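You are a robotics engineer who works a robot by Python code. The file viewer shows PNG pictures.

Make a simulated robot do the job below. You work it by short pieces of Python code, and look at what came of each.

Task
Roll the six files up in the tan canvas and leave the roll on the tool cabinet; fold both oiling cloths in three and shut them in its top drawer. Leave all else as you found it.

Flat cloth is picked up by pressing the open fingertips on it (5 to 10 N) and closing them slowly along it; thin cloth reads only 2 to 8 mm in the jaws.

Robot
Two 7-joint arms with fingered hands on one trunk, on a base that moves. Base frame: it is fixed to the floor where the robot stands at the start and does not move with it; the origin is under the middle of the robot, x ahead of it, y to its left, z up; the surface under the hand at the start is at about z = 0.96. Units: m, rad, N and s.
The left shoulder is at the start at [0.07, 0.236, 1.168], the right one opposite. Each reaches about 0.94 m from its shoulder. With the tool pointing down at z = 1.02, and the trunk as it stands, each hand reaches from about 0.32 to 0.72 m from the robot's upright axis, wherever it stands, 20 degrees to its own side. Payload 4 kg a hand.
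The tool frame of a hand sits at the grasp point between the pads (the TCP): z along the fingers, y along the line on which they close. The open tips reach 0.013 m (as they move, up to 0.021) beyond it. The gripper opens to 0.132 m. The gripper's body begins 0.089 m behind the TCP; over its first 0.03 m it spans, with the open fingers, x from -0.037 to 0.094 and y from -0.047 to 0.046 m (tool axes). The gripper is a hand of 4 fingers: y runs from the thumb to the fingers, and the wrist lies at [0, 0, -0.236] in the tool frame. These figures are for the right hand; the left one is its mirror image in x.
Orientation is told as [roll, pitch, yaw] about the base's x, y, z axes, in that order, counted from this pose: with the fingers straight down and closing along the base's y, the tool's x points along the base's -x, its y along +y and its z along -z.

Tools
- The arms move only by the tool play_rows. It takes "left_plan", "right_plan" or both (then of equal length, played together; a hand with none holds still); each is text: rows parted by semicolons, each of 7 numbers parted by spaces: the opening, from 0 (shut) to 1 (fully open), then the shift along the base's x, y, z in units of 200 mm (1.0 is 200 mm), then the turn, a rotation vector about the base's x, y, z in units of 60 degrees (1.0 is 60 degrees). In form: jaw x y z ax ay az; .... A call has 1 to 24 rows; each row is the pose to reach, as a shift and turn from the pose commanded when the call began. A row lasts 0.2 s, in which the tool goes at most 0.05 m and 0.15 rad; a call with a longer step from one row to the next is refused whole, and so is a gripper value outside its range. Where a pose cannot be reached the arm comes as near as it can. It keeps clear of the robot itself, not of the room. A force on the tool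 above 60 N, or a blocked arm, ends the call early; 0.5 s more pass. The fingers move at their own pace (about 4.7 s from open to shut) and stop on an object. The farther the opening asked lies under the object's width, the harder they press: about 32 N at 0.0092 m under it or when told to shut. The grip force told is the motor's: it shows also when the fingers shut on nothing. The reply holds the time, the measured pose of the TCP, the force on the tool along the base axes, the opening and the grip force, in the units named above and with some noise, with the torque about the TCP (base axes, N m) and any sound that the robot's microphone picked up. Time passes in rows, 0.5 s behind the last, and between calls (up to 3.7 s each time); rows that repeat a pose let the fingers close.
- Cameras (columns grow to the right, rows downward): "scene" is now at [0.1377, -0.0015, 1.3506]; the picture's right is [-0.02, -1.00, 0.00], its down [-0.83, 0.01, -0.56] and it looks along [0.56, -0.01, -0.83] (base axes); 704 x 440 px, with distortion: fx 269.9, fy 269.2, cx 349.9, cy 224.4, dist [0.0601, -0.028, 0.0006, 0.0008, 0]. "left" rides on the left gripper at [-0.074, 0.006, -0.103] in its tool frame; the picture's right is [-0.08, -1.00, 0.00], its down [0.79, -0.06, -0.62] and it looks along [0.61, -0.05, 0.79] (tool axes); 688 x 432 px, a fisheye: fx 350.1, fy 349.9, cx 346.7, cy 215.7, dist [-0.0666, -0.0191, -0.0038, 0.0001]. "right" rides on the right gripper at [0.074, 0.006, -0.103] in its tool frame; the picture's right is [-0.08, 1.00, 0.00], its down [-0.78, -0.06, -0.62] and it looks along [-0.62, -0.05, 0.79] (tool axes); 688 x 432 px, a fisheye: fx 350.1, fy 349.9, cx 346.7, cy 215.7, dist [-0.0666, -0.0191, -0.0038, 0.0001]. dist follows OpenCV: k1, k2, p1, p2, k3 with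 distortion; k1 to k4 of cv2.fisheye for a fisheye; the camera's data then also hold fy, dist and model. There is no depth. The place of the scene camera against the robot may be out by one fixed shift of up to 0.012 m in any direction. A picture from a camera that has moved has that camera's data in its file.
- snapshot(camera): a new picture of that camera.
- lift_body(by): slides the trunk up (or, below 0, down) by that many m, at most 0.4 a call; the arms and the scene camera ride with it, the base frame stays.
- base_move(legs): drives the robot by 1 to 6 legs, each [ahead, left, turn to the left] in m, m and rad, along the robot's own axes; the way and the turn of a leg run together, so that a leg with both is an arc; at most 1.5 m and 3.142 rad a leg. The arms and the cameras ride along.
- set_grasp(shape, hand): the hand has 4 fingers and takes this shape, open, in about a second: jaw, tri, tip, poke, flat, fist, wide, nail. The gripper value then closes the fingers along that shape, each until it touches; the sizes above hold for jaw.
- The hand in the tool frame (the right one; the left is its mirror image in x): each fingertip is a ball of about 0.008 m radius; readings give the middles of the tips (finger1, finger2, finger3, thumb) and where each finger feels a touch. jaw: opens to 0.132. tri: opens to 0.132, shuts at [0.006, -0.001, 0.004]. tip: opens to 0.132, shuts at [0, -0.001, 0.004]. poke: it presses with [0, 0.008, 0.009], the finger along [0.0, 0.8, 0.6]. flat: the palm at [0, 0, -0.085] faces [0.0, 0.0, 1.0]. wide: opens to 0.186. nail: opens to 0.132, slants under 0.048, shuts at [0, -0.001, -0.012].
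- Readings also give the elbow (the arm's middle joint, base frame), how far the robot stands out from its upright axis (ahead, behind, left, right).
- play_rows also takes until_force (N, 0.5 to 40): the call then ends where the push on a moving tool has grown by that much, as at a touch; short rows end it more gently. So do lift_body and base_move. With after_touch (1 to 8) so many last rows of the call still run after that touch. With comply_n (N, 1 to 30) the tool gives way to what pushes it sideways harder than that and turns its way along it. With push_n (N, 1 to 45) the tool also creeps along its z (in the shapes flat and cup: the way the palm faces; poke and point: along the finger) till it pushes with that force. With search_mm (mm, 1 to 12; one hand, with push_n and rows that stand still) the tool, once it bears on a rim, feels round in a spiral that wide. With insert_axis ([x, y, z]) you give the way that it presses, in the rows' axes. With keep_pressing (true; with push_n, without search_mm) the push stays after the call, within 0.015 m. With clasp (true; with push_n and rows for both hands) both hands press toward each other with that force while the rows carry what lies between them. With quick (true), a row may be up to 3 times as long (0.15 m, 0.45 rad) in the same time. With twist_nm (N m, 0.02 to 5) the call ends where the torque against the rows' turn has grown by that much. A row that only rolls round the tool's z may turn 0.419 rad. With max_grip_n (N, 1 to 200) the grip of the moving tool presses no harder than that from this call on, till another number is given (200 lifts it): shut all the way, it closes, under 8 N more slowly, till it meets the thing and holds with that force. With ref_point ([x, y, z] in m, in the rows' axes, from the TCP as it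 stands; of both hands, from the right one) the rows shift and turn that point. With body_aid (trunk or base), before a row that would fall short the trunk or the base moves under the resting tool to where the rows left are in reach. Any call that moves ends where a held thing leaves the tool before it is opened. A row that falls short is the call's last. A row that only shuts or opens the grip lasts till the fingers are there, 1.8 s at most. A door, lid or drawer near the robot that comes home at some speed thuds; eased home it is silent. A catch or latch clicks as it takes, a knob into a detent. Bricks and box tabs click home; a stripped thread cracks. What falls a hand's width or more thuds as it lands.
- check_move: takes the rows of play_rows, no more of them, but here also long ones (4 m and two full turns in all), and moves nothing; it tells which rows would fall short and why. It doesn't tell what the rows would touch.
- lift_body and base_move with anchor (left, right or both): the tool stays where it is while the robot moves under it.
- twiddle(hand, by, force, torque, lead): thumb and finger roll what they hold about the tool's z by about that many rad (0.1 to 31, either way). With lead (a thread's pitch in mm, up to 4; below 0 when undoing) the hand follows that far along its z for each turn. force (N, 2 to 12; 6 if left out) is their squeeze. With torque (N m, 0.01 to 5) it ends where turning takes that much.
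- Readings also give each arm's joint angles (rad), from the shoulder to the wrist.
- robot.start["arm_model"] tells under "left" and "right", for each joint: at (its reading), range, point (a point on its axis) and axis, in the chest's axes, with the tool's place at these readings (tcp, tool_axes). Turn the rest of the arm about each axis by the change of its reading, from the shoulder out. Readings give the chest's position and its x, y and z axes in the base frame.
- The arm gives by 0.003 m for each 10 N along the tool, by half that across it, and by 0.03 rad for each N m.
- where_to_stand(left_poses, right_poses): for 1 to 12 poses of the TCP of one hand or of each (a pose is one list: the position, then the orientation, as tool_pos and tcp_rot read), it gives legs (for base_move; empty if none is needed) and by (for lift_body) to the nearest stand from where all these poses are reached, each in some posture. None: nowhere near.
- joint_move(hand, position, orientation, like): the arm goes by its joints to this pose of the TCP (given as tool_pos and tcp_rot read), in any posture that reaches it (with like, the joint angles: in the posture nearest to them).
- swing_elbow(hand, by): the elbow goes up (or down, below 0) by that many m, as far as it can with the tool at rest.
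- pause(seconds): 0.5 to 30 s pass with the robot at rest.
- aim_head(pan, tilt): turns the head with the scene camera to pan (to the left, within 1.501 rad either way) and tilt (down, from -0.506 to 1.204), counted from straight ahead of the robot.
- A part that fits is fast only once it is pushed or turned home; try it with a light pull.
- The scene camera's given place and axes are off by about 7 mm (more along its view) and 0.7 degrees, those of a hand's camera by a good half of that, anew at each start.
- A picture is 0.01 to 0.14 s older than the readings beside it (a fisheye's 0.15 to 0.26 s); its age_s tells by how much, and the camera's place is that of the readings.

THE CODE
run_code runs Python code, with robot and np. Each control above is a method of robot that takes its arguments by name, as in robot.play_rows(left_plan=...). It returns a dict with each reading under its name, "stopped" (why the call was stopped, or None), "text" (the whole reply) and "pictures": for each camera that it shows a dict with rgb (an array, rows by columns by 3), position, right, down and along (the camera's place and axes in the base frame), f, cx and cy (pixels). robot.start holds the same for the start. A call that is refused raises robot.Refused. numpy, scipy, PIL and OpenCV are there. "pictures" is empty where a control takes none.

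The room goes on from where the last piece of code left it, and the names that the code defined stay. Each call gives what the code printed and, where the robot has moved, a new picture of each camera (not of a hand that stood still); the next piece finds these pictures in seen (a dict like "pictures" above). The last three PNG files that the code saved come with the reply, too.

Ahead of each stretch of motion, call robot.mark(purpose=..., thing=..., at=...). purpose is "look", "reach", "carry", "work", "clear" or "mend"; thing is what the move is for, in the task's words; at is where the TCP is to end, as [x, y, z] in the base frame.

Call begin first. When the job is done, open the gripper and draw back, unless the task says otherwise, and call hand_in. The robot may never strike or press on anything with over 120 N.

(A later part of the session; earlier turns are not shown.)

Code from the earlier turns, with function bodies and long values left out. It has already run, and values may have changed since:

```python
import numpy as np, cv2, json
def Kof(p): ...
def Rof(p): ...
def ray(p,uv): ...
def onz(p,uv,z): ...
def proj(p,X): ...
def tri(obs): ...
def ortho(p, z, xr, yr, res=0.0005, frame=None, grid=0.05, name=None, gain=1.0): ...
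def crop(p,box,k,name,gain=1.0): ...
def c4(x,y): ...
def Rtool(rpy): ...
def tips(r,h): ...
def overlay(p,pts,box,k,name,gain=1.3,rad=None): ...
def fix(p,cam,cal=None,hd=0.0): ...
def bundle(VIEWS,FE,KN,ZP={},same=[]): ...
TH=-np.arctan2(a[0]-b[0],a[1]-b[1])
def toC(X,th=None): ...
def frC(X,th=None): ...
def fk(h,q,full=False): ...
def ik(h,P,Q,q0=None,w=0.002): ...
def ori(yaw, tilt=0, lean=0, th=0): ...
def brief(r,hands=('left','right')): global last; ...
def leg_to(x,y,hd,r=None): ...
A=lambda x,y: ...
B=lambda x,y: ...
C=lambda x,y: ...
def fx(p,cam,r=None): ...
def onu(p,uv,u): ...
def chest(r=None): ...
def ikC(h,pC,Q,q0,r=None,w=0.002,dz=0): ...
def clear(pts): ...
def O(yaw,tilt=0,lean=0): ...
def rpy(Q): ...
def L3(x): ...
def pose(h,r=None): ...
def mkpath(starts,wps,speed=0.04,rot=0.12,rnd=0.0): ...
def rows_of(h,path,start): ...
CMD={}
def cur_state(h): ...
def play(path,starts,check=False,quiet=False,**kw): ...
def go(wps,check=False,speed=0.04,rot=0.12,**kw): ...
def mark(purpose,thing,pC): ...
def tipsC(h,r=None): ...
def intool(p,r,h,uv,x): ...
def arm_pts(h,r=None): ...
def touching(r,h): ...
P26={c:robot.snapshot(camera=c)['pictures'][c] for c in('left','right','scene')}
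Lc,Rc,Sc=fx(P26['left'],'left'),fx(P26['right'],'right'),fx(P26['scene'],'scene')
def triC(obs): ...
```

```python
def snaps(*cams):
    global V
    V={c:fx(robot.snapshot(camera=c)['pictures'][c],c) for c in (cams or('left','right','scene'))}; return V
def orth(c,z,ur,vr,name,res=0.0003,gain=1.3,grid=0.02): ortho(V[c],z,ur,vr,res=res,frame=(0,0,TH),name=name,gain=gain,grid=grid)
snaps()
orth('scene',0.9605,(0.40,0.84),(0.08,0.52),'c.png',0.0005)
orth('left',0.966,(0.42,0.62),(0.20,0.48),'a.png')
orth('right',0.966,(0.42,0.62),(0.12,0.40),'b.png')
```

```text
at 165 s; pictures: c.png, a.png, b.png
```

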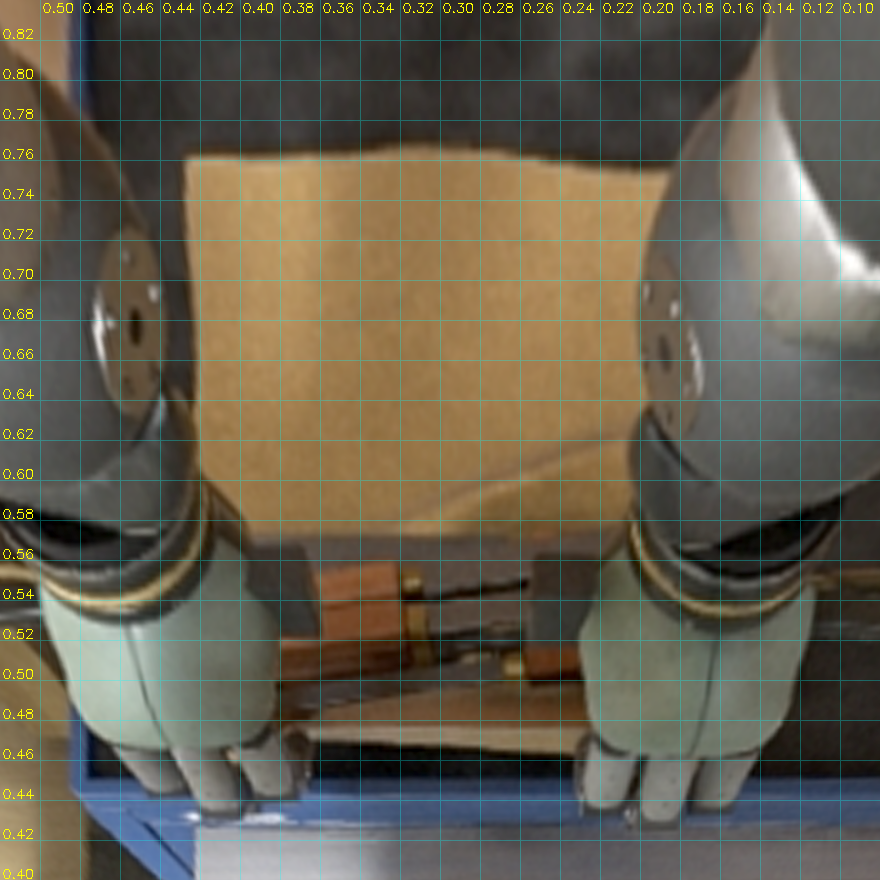

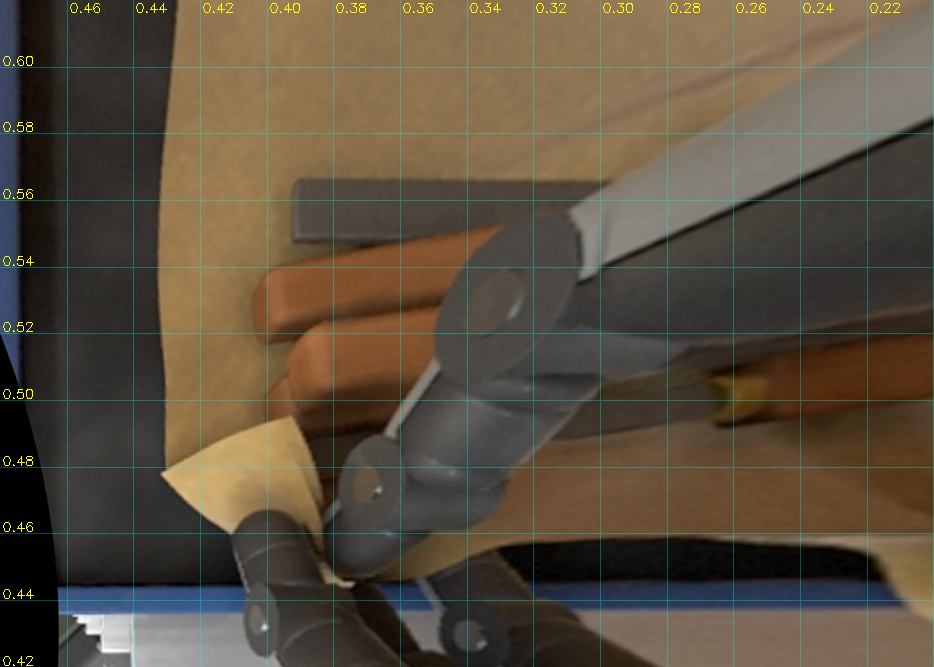

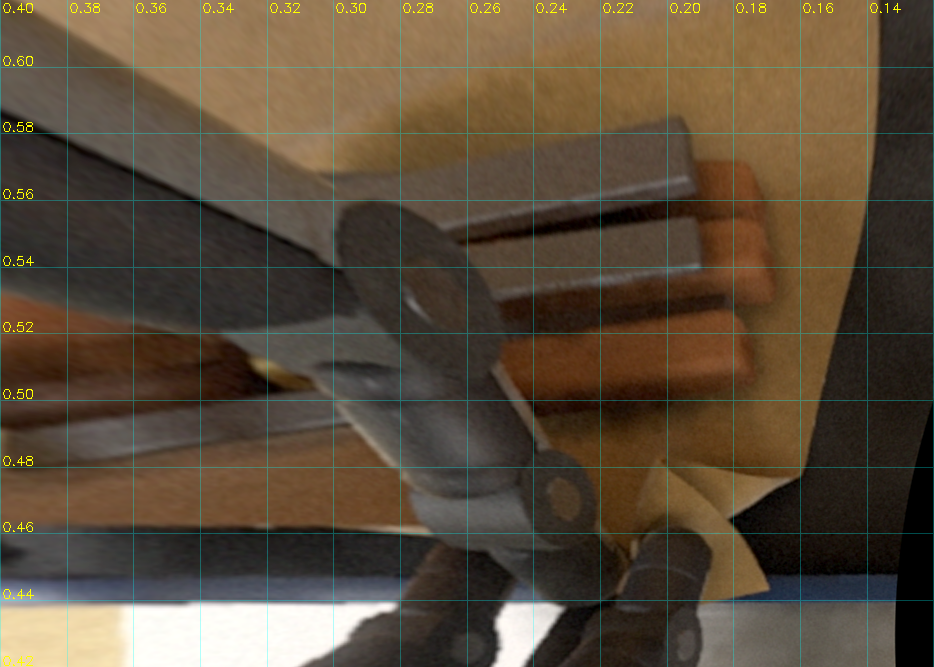

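```python
mark('work','canvas',[0.545,0.384,1.01])
r=go([dict(left=([0.460,0.386,1.006],O(90,-3),None),right=([0.458,0.207,1.008],O(90,-3),None),n=2),
      dict(left=([0.485,0.384,1.015],O(90,-10),None),right=([0.485,0.208,1.02],O(90,-10),None),n=3),
      dict(left=([0.515,0.384,1.016],O(90,-18),None),right=([0.517,0.208,1.018],O(90,-18),None),n=3),
      dict(left=([0.543,0.384,1.011],O(90,-25),None),right=([0.547,0.208,1.005],O(90,-25),None),n=3)])
```

```text
t 168.0 stopped: None base [0.1633, 0.235, -0.249] chest z 1.2686
  left C [0.5429 0.3838 1.0109] rot [0.438, 0.002, 1.32] F [-0.3 -1.4 -0.8] w 0.0 gf 10.2 q [2.065, 0.309, -2.19, 1.707, -1.187, 0.826, -0.293]
  right C [0.5473 0.2073 1.0048] rot [0.437, 0.002, 1.323] F [ 0.1  0.1 -0.3] w 0.0 gf 22.2 q [2.021, 0.197, -2.149, 1.621, -1.176, 0.84, -0.236]
   > left joints allow a turn about the tool's z of: [2.967, -3.316]
   > right joints allow a turn about the tool's z of: [3.316, -2.967]
at 168 s; pictures: scene, right, left
```

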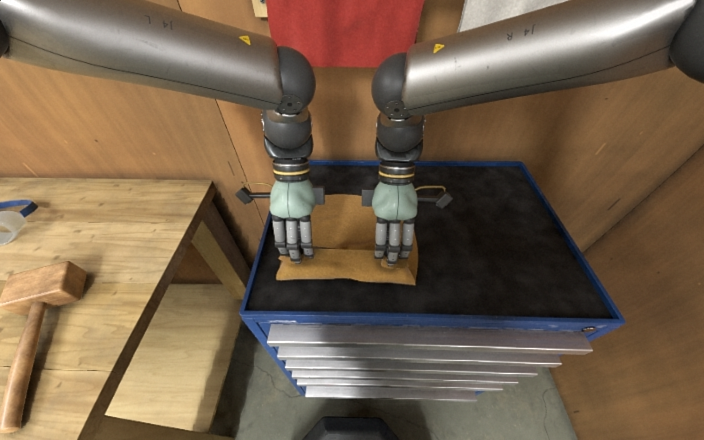

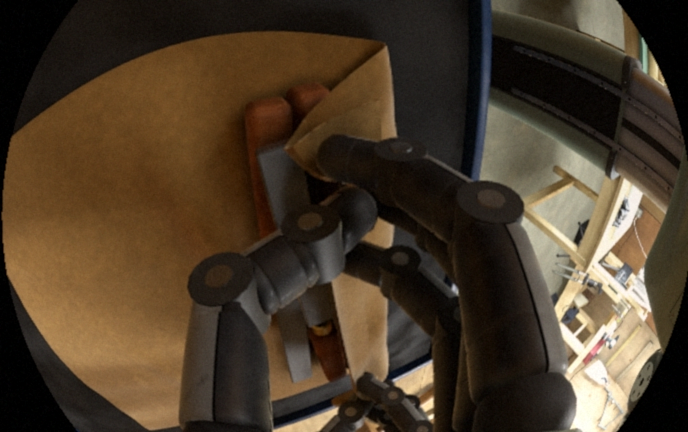

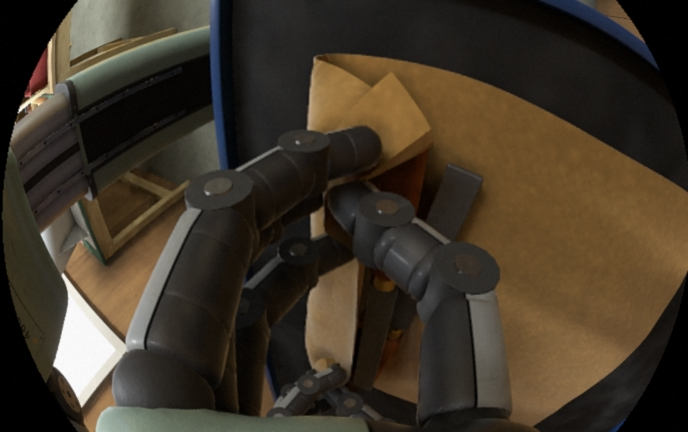

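```python
snaps()
crop(V['scene'],(260,180,440,310),7,'c.png',1.3)
orth('left',0.975,(0.46,0.66),(0.20,0.48),'a.png')
orth('right',0.975,(0.46,0.66),(0.12,0.40),'b.png')
```

```text
at 168 s; pictures: c.png, a.png, b.png
```

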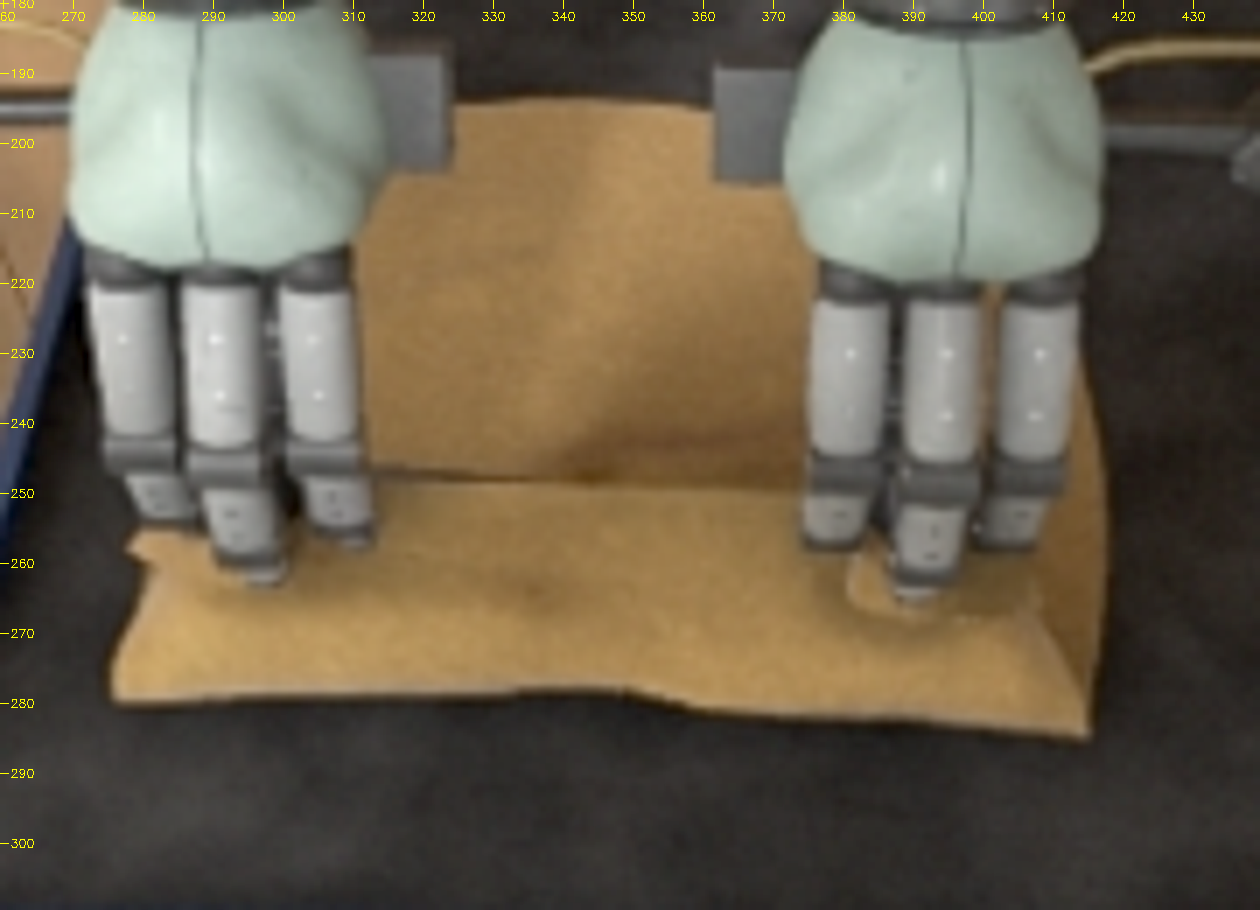

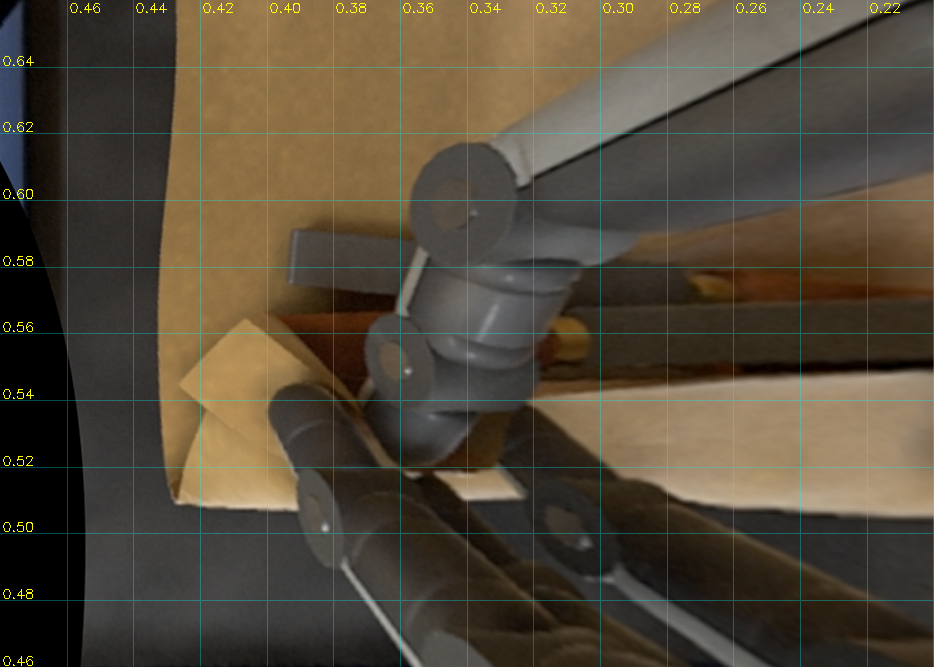

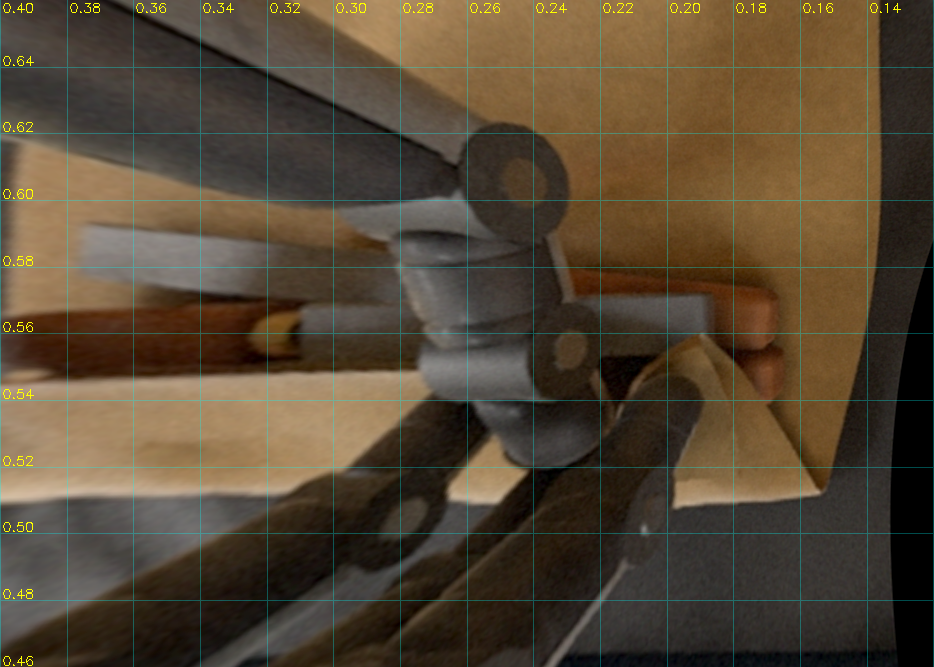

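```python
r=go([dict(left=([0.556,0.384,1.007],O(90,-28),None),right=([0.560,0.208,0.999],O(90,-28),None),n=3)],quiet=True)
print(last['left_ft_force'],last['right_ft_force'])
mark('clear','canvas',[0.56,0.384,1.03])
r=go([dict(left=([0.556,0.384,1.009],None,0.034),right=([0.560,0.208,1.002],None,0.034),n=3,jump=True),dict(left=([0.562,0.384,1.03],O(90,-20),0.045),right=([0.566,0.208,1.025],O(90,-20),0.045),n=3)])
snaps()
crop(V['scene'],(260,180,440,310),7,'c.png',1.3)
```

```text
[-0.8, -0.9, -0.3] [-0.1, 0.0, 0.3]
t 171.7 stopped: None base [0.1633, 0.235, -0.249] chest z 1.2682
  left C [0.5607 0.3836 1.0289] rot [0.353, 0.003, 1.32] F [-0.2 -0.1 -0.4] w 0.044 gf 0.0 q [2.112, 0.321, -2.171, 1.716, -1.194, 0.785, -0.286]
  right C [0.5648 0.2067 1.0247] rot [0.349, 0.004, 1.321] F [-0.1 -0.8  0. ] w 0.0434 gf 0.1 q [2.084, 0.206, -2.145, 1.642, -1.162, 0.806, -0.215]
   > left joints allow a turn about the tool's z of: [2.967, -3.316]
   > right joints allow a turn about the tool's z of: [3.316, -2.967]
at 172 s; pictures: scene, right, left, c.png
```

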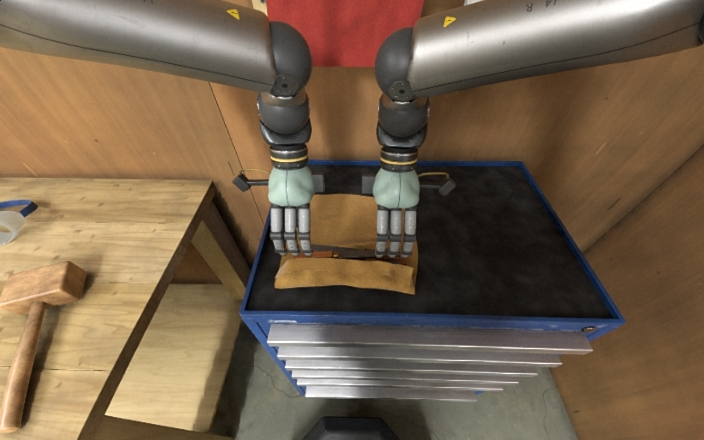

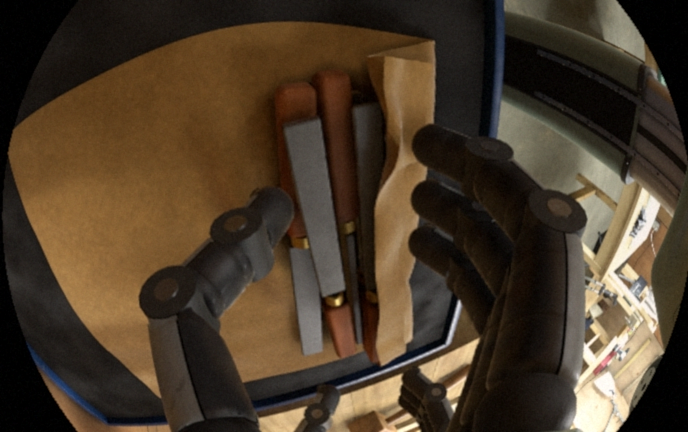

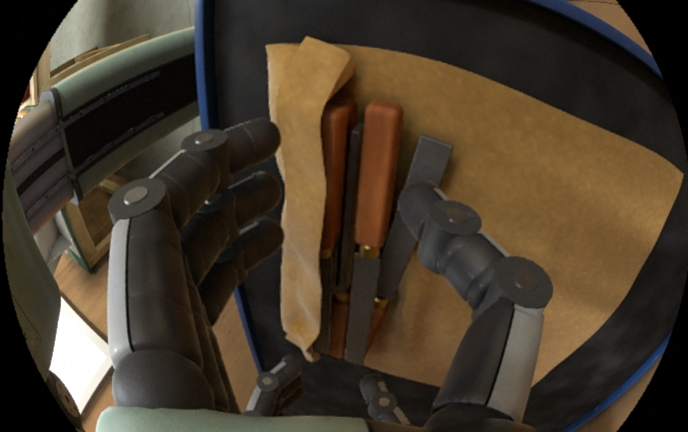

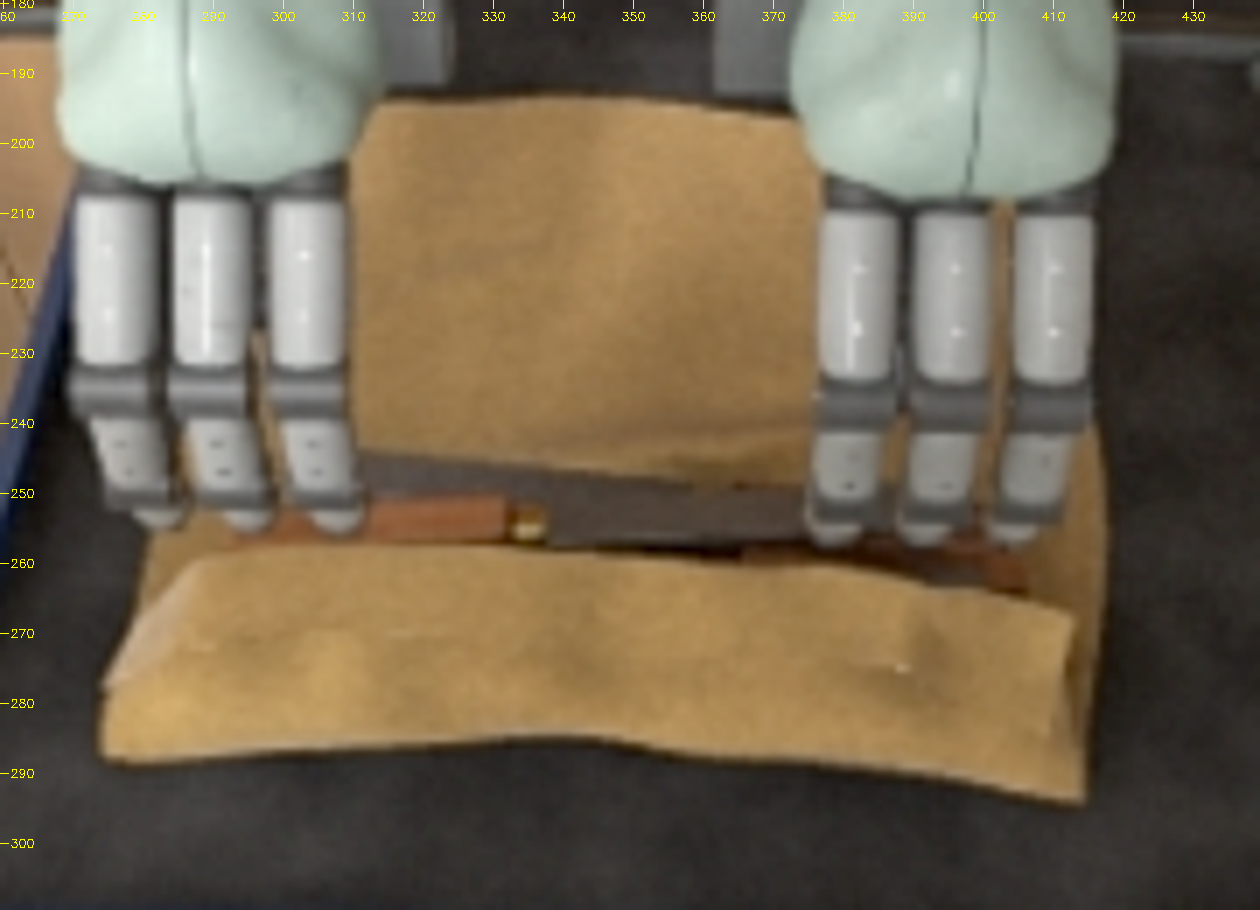

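```python
V27=V; r27=last
crop(V['left'],(230,20,480,400),4,'a.png',1.3)
crop(V['right'],(260,20,470,400),4,'b.png',1.5)
```

```text
at 172 s; pictures: a.png, b.png
```

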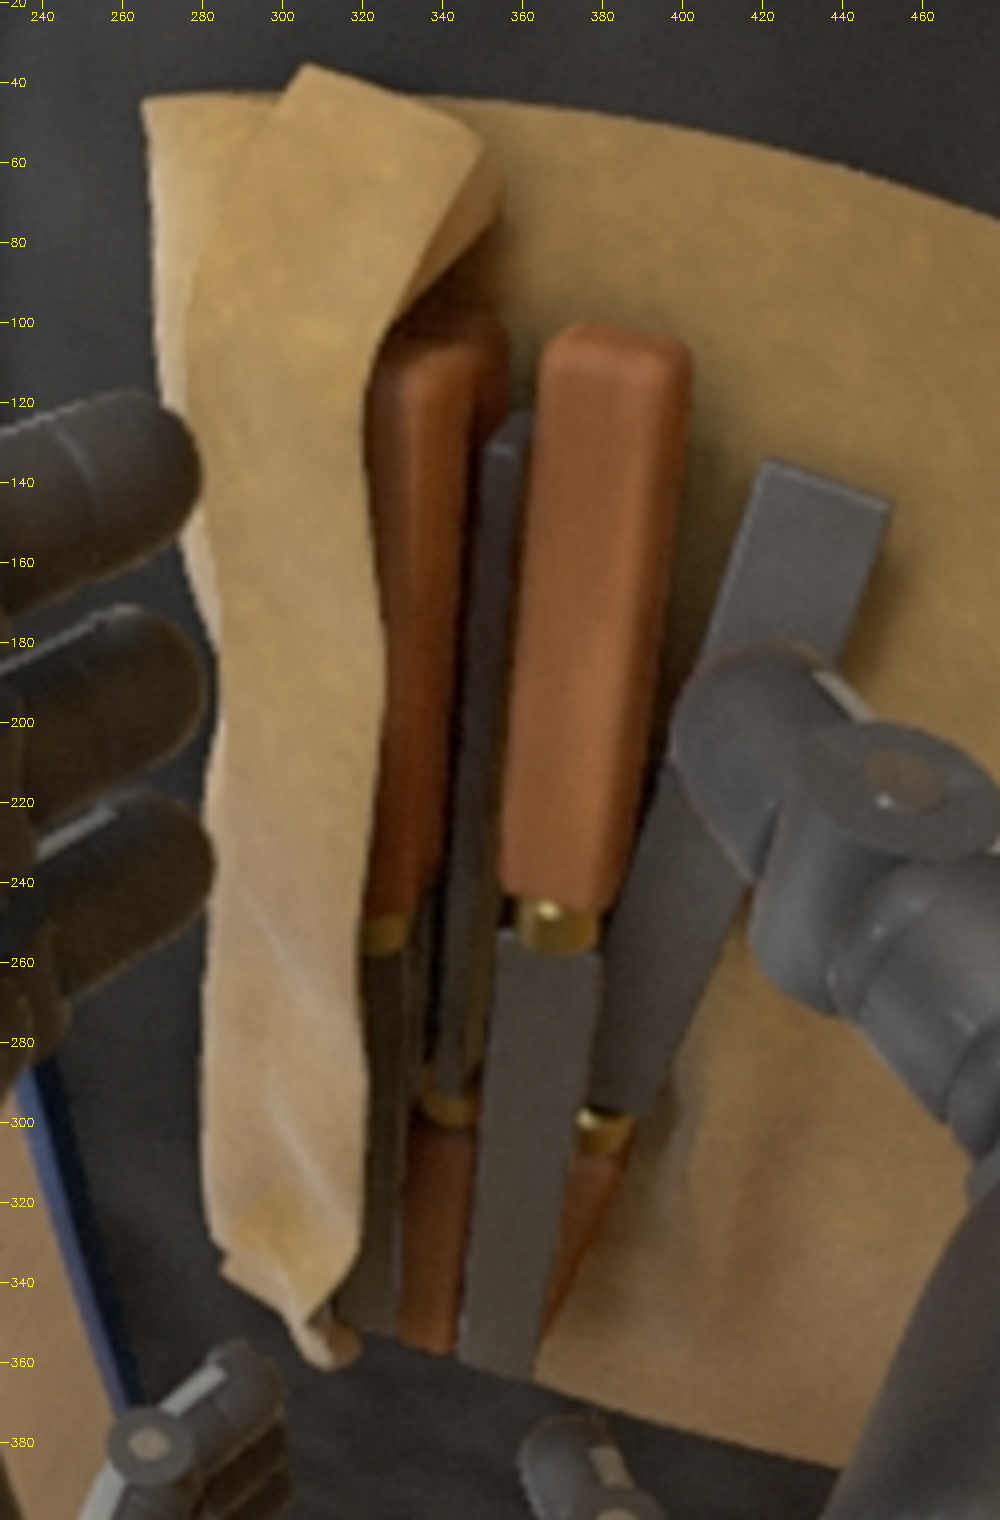

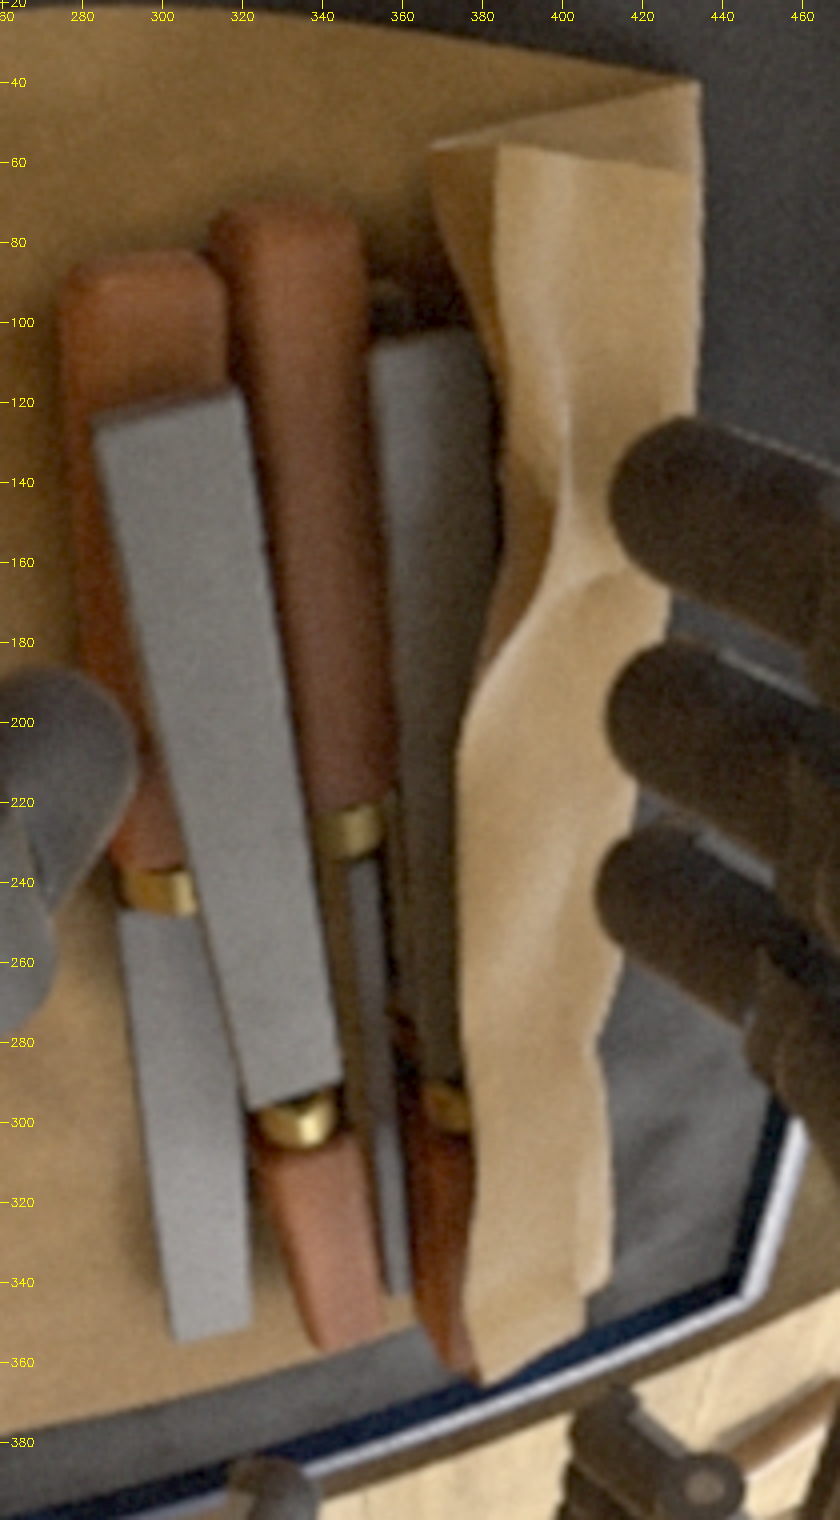

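```python
Lc,Rc,Sc=V['left'],V['right'],V['scene']
a=lambda x,y:(230+x/4-.5,20+y/4-.5); b=lambda x,y:(260+x/4-.5,20+y/4-.5); c7=lambda x,y:(260+x/7-.5,180+y/7-.5)
print('L fold',triC([(Lc,a(145,102)),(Sc,c7(103,760)),(Rc,b(610,1280))]))
print('L corner',triC([(Lc,a(308,65)),(Sc,c7(105,686)),(Rc,b(583,1330))]))
print('L crest',triC([(Lc,a(484,148)),(Sc,c7(197,560)),(Rc,b(484,1386))]))
print('R fold',triC([(Rc,b(700,84)),(Sc,c7(1086,803)),(Lc,a(222,1272))]))
print('R crest',triC([(Rc,b(497,146)),(Sc,c7(1075,620)),(Lc,a(335,1370))]))
print('R crest2',triC([(Rc,b(430,148)),(Sc,c7(1075,620))]))
print('R corner',triC([(Rc,b(697,170)),(Sc,c7(1050,735))]))
print('C tip far',triC([(Lc,a(890,503)),(Rc,b(175,1342))]))
print('E ferrule',triC([(Lc,a(556,925)),(Rc,b(297,1118)),(Sc,c7(528,523))]))
print('D ferrule',triC([(Lc,a(375,935)),(Rc,b(455,1108))]))
print('C ferrule',triC([(Lc,a(605,1130)),(Rc,b(158,892))]))
print('F ferrule',triC([(Lc,a(450,1105)),(Rc,b(350,830))]))
for z in (0.98,0.995,1.01):
    print(z,'crest L',toC(onz(Lc,[a(365,420),a(385,690),a(360,950)],z))[:,:2].ravel(),'R',toC(onz(Rc,[b(570,470),b(462,760),b(470,1100)],z))[:,:2].ravel(),'S',toC(onz(Sc,[c7(300,545),c7(600,548),c7(950,592)],z))[:,:2].ravel())
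    print(z,'edge L',toC(onz(Lc,[a(190,300),a(215,620),a(205,950)],z))[:,:2].ravel(),'R',toC(onz(Rc,[b(696,400),b(635,790),b(600,1050)],z))[:,:2].ravel(),'S',toC(onz(Sc,[c7(200,648),c7(420,634),c7(902,668)],z))[:,:2].ravel())
```

```text
L fold (array([0.4921, 0.4275, 0.9691]), [0.0006, 0.0011, 0.0014])
L corner (array([0.5108, 0.4319, 0.9743]), [0.0072, 0.002, 0.0073])
L crest (array([0.542 , 0.4181, 0.9854]), [0.0104, 0.0106, 0.0072])
R fold (array([0.4899, 0.1563, 0.9654]), [0.0014, 0.0044, 0.0045])
R crest (array([0.5309, 0.1589, 0.9851]), [0.001, 0.001, 0.0008])
R crest2 (array([0.5351, 0.1585, 0.9795]), [0.0022, 0.0022])
R corner (array([0.499 , 0.1673, 0.977 ]), [0.0003, 0.0003])
C tip far (array([0.5972, 0.3897, 0.9673]), [0.001, 0.001])
E ferrule (array([0.565 , 0.3142, 0.977 ]), [0.0009, 0.0006, 0.0004])
D ferrule (array([0.5401, 0.3117, 0.9876]), [0.001, 0.001])
C ferrule (array([0.5786, 0.2623, 0.9701]), [0.0008, 0.0008])
F ferrule (array([0.5498, 0.2588, 0.9727]), [0.0005, 0.0005])
0.98 crest L [0.5312 0.3899 0.5359 0.3503 0.5336 0.299 ] R [0.5192 0.2048 0.5355 0.2458 0.5352 0.3207] S [0.5546 0.3804 0.5551 0.2924 0.5422 0.1912]
0.98 edge L [0.5059 0.4024 0.5092 0.3545 0.5044 0.2865] R [0.5003 0.1981 0.5069 0.2608 0.5096 0.3197] S [0.5198 0.4038 0.5253 0.3425 0.5172 0.2069]
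0.995 crest L [0.5375 0.3968 0.5418 0.3612 0.5397 0.3151] R [0.5272 0.1967 0.5418 0.2334 0.5416 0.3004] S [0.5448 0.3771 0.5453 0.2919 0.5329 0.194 ]
0.995 edge L [0.5147 0.408  0.5178 0.365  0.5134 0.3038] R [0.5103 0.1907 0.5162 0.2468 0.5186 0.2996] S [0.5112 0.3998 0.5165 0.3404 0.5086 0.2092]
1.01 crest L [0.5439 0.4037 0.5476 0.3721 0.5458 0.3311] R [0.5352 0.1886 0.5481 0.221  0.5479 0.2802] S [0.535  0.3739 0.5355 0.2915 0.5235 0.1968]
1.01 edge L [0.5236 0.4137 0.5263 0.3754 0.5225 0.3211] R [0.5203 0.1834 0.5255 0.2329 0.5277 0.2794] S [0.5025 0.3958 0.5076 0.3384 0.5    0.2114]
at 172 s; pictures: none, as the robot has not moved
```

```python
def tcp_for(tip,Q,w,digit='finger'):
    # TCP so that the middle finger's (or thumb's) tip centre is at tip (cabinet frame)
    loc=np.array([0,w/2+0.008,0.005]) if digit=='finger' else np.array([0,-w/2-0.0085,0.003])
    return np.array(tip,float)-toC(Q@loc)
Qs=O(90,15); w=0.075
mark('mend','canvas',tcp_for([0.513,0.315,0.981],Qs,w))
r=go([dict(left=(tcp_for([0.482,0.335,1.02],O(90,5),w),O(90,5),0.07),right=([0.545,0.14,1.025],O(90,-5),0.06),n=5),
      dict(left=(tcp_for([0.478,0.315,0.995],Qs,w),Qs,w),right=([0.535,0.125,1.01],O(90,0),0.075),n=3),
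      dict(left=(tcp_for([0.482,0.315,0.978],Qs,w),Qs,w),n=2),
      dict(left=(tcp_for([0.505,0.315,0.978],Qs,w),Qs,w),n=3),
      dict(left=(tcp_for([0.512,0.315,0.980],Qs,w),Qs,w),n=2)],max_grip_n=200)
print(tipsC('left'))
snaps()
crop(V['left'],(160,60,460,400),4,'a.png',1.4)
crop(V['right'],(280,120,480,420),4,'b.png',1.5)
```

```text
t 175.9 stopped: None base [0.1633, 0.235, -0.249] chest z 1.2696
  left C [0.5547 0.3138 0.9961] rot [-0.262, 0.0, 1.323] F [0.  0.2 0.4] w 0.075 gf 0.0 q [2.124, 0.237, -2.049, 2.162, -1.08, 0.016, 0.291]
  right C [0.5354 0.1233 1.0094] rot [-0.002, -0.002, 1.321] F [ 0.3 -0.8  0.2] w 0.0747 gf 0.1 q [2.182, 0.555, -2.136, 2.175, -1.103, 0.297, -0.026]
   > left joints allow a turn about the tool's z of: [3.316, -2.793]
   > right joints allow a turn about the tool's z of: [2.967, -2.967]
[[0.5128 0.3368 0.9788]
 [0.5135 0.314  0.9784]
 [0.5126 0.2903 0.9785]
 [0.6013 0.3134 1.0044]]
at 176 s; pictures: scene, right, left, a.png, b.png
```

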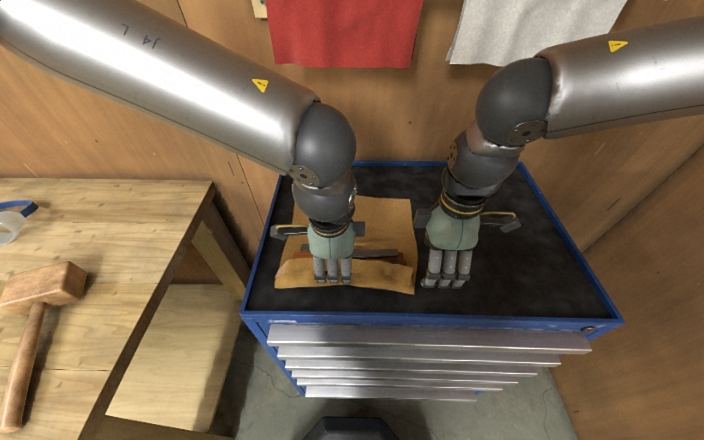

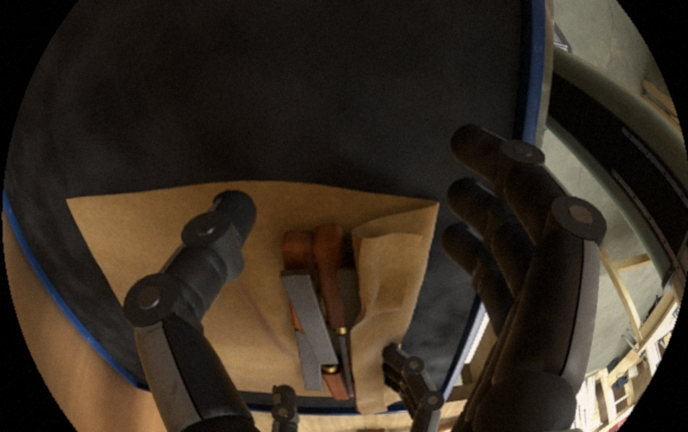

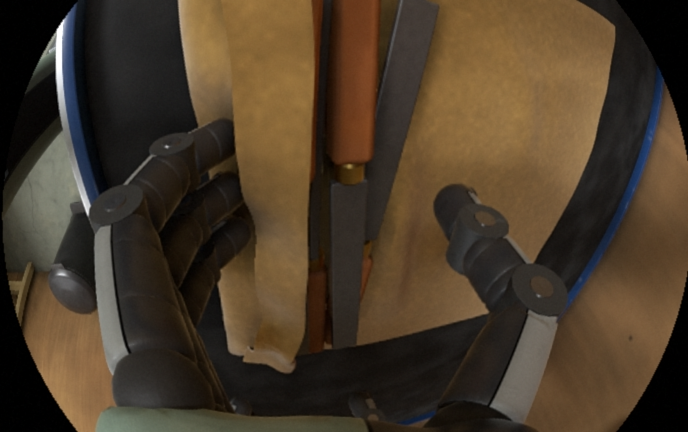

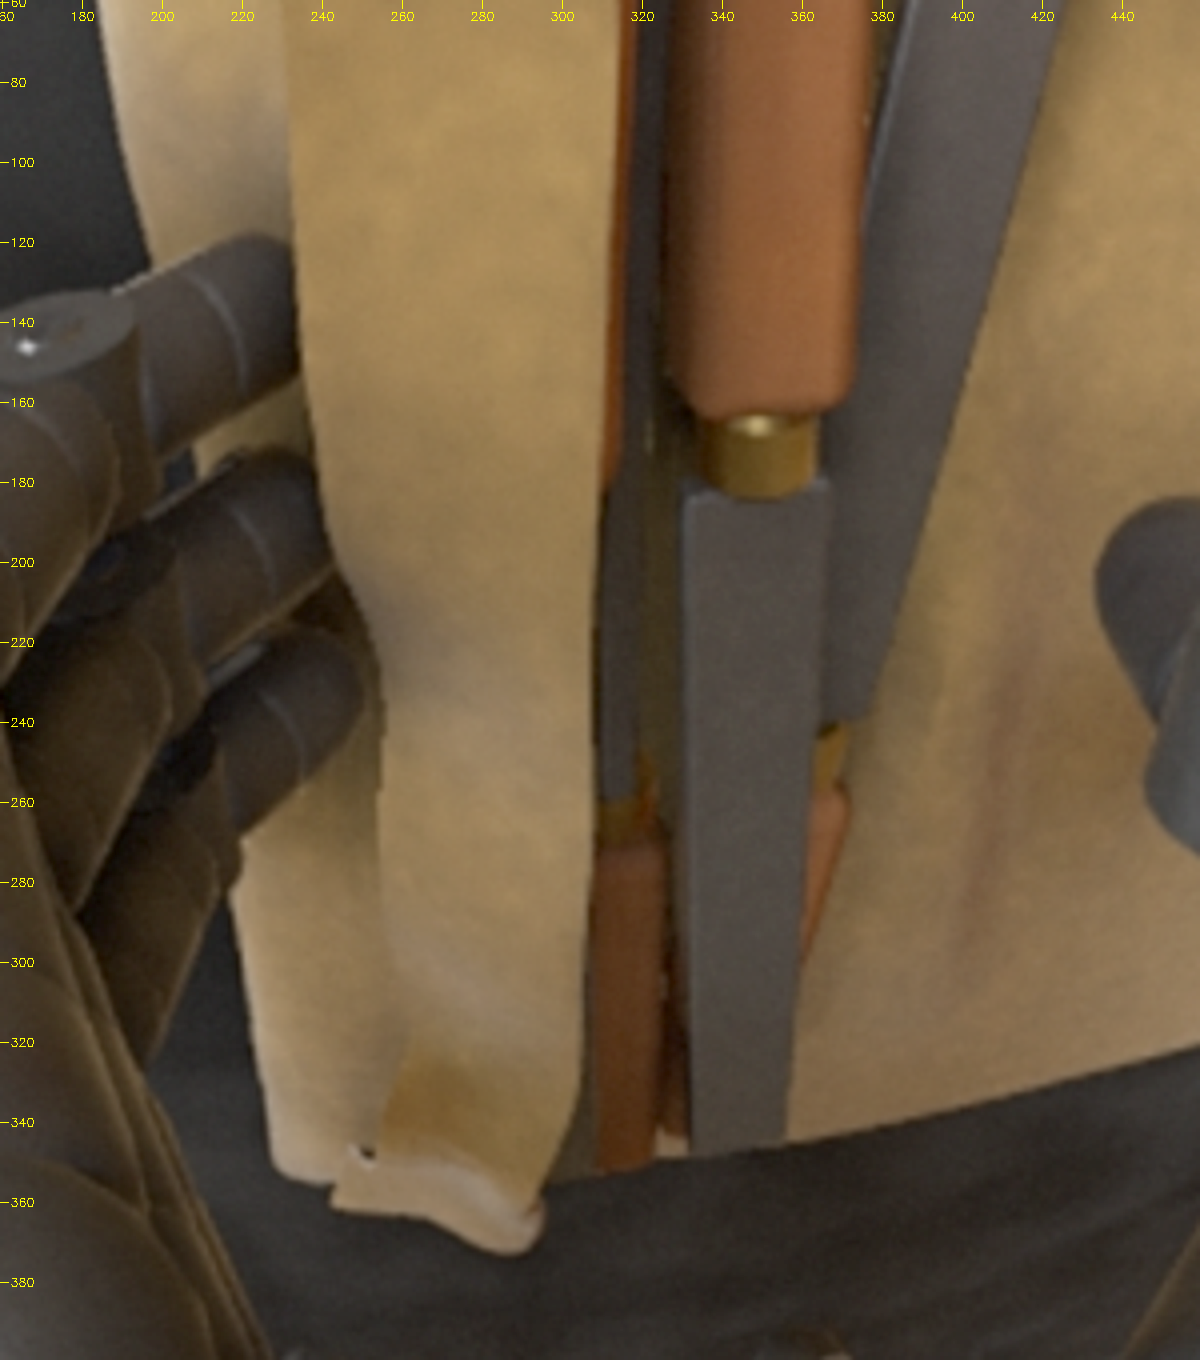

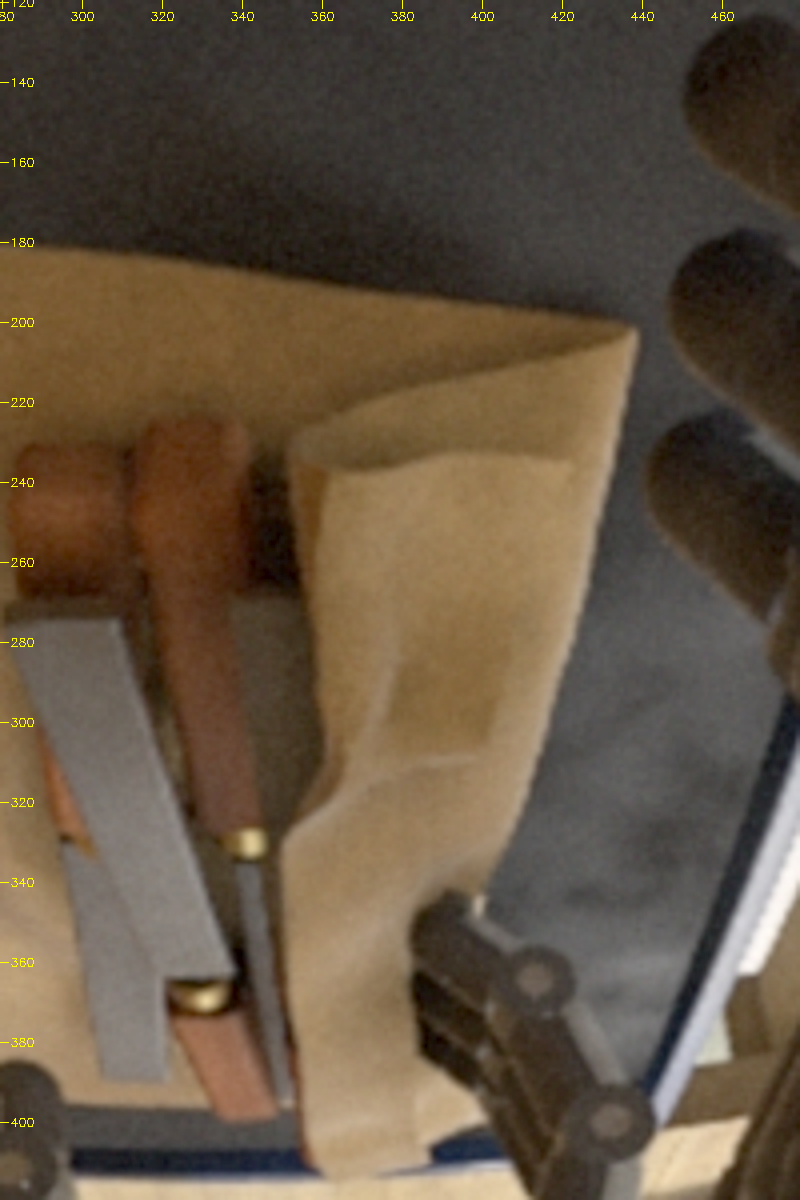

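```python
r=go([dict(left=(tcp_for([0.521,0.307,0.985],Qs,w),Qs,w),n=2),
      dict(left=(tcp_for([0.524,0.304,0.998],Qs,w),Qs,w),n=3),
      dict(left=(tcp_for([0.531,0.304,1.009],Qs,w),Qs,w),n=2)])
print(tipsC('left'))
snaps()
crop(V['right'],(280,120,480,432),4,'b.png',1.5)
```

```text
t 177.6 stopped: None base [0.1633, 0.235, -0.249] chest z 1.2696
  left C [0.5733 0.3032 1.0253] rot [-0.262, 0.0, 1.323] F [ 0.1 -0.2  0.4] w 0.075 gf 0.2 q [2.161, 0.234, -2.011, 2.089, -1.105, 0.103, 0.241]
   > left joints allow a turn about the tool's z of: [3.316, -2.793]
[[0.5314 0.3262 1.008 ]
 [0.5321 0.3034 1.0076]
 [0.5312 0.2797 1.0077]
 [0.62   0.3028 1.0336]]
at 178 s; pictures: scene, left, b.png
```

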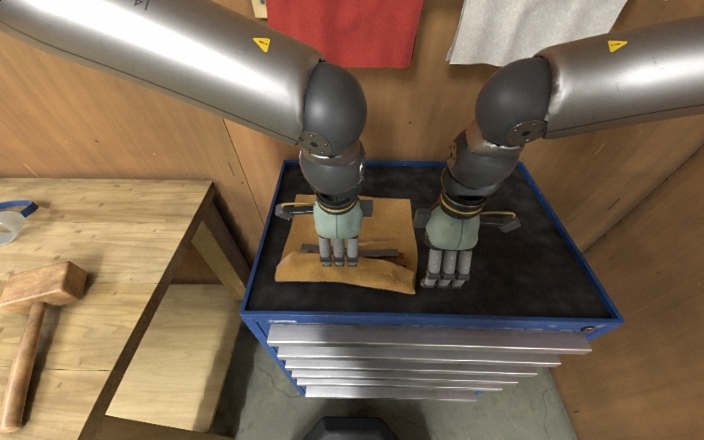

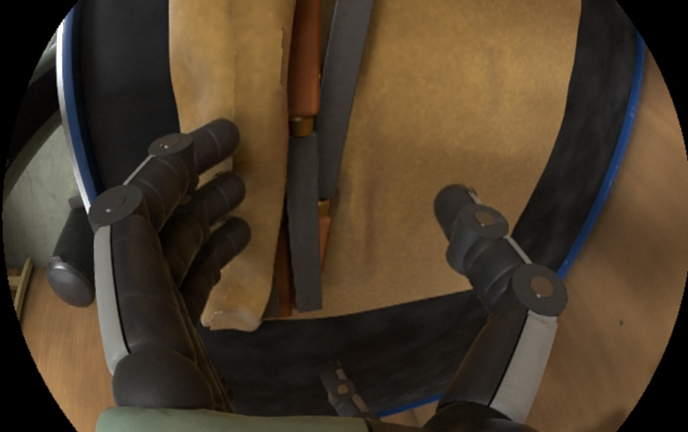

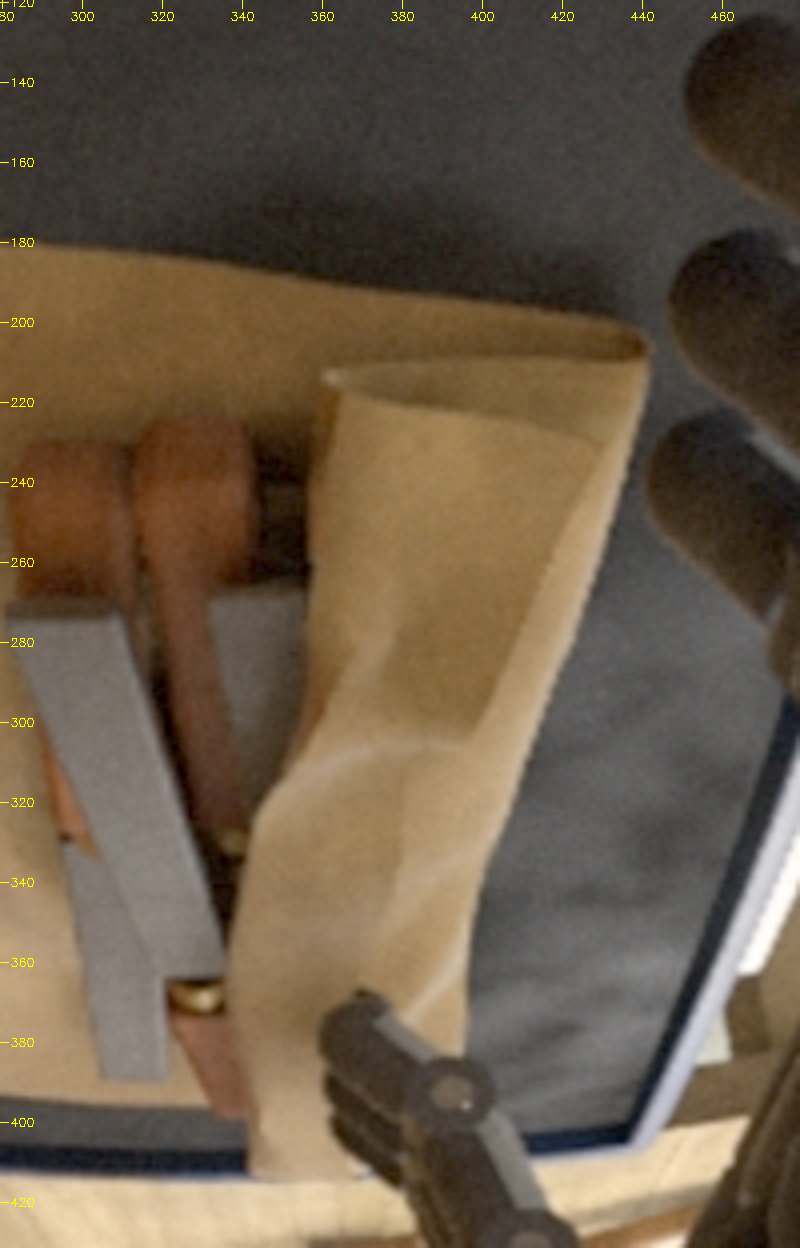

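```python
Qs=O(90,12); w=0.066
mark('mend','canvas',[0.503,0.225,0.997])
r=go([dict(left=(tcp_for([0.505,0.33,1.022],Qs,0.075),Qs,0.075),right=([0.532,0.14,1.03],O(90,4),0.07),n=2),
      dict(left=(tcp_for([0.485,0.385,1.012],Qs,0.075),Qs,0.075),right=(tcp_for([0.485,0.225,1.01],Qs,w),Qs,w),n=3)])
snaps()
crop(V['left'],(160,20,460,400),4,'a.png',1.4)
crop(V['right'],(240,20,500,400),4,'b.png',1.5)
crop(V['scene'],(260,180,440,310),7,'c.png',1.3)
```

```text
t 179.2 stopped: None base [0.1633, 0.235, -0.249] chest z 1.2684
  left C [0.5283 0.3844 1.0261] rot [-0.21, 0.0, 1.321] F [0.8 0.  0.8] w 0.075 gf 0.1 q [2.225, 0.478, -2.054, 2.33, -1.114, 0.105, 0.209]
  right C [0.5242 0.2247 1.0235] rot [-0.208, -0.002, 1.32] F [ 0.4 -0.7  0.1] w 0.0673 gf 0.0 q [2.194, 0.271, -1.99, 2.234, -1.094, 0.136, 0.342]
   > left joints allow a turn about the tool's z of: [3.142, -2.793]
   > right joints allow a turn about the tool's z of: [2.618, -3.316]
at 179 s; pictures: scene, right, left, a.png, b.png, c.png
```

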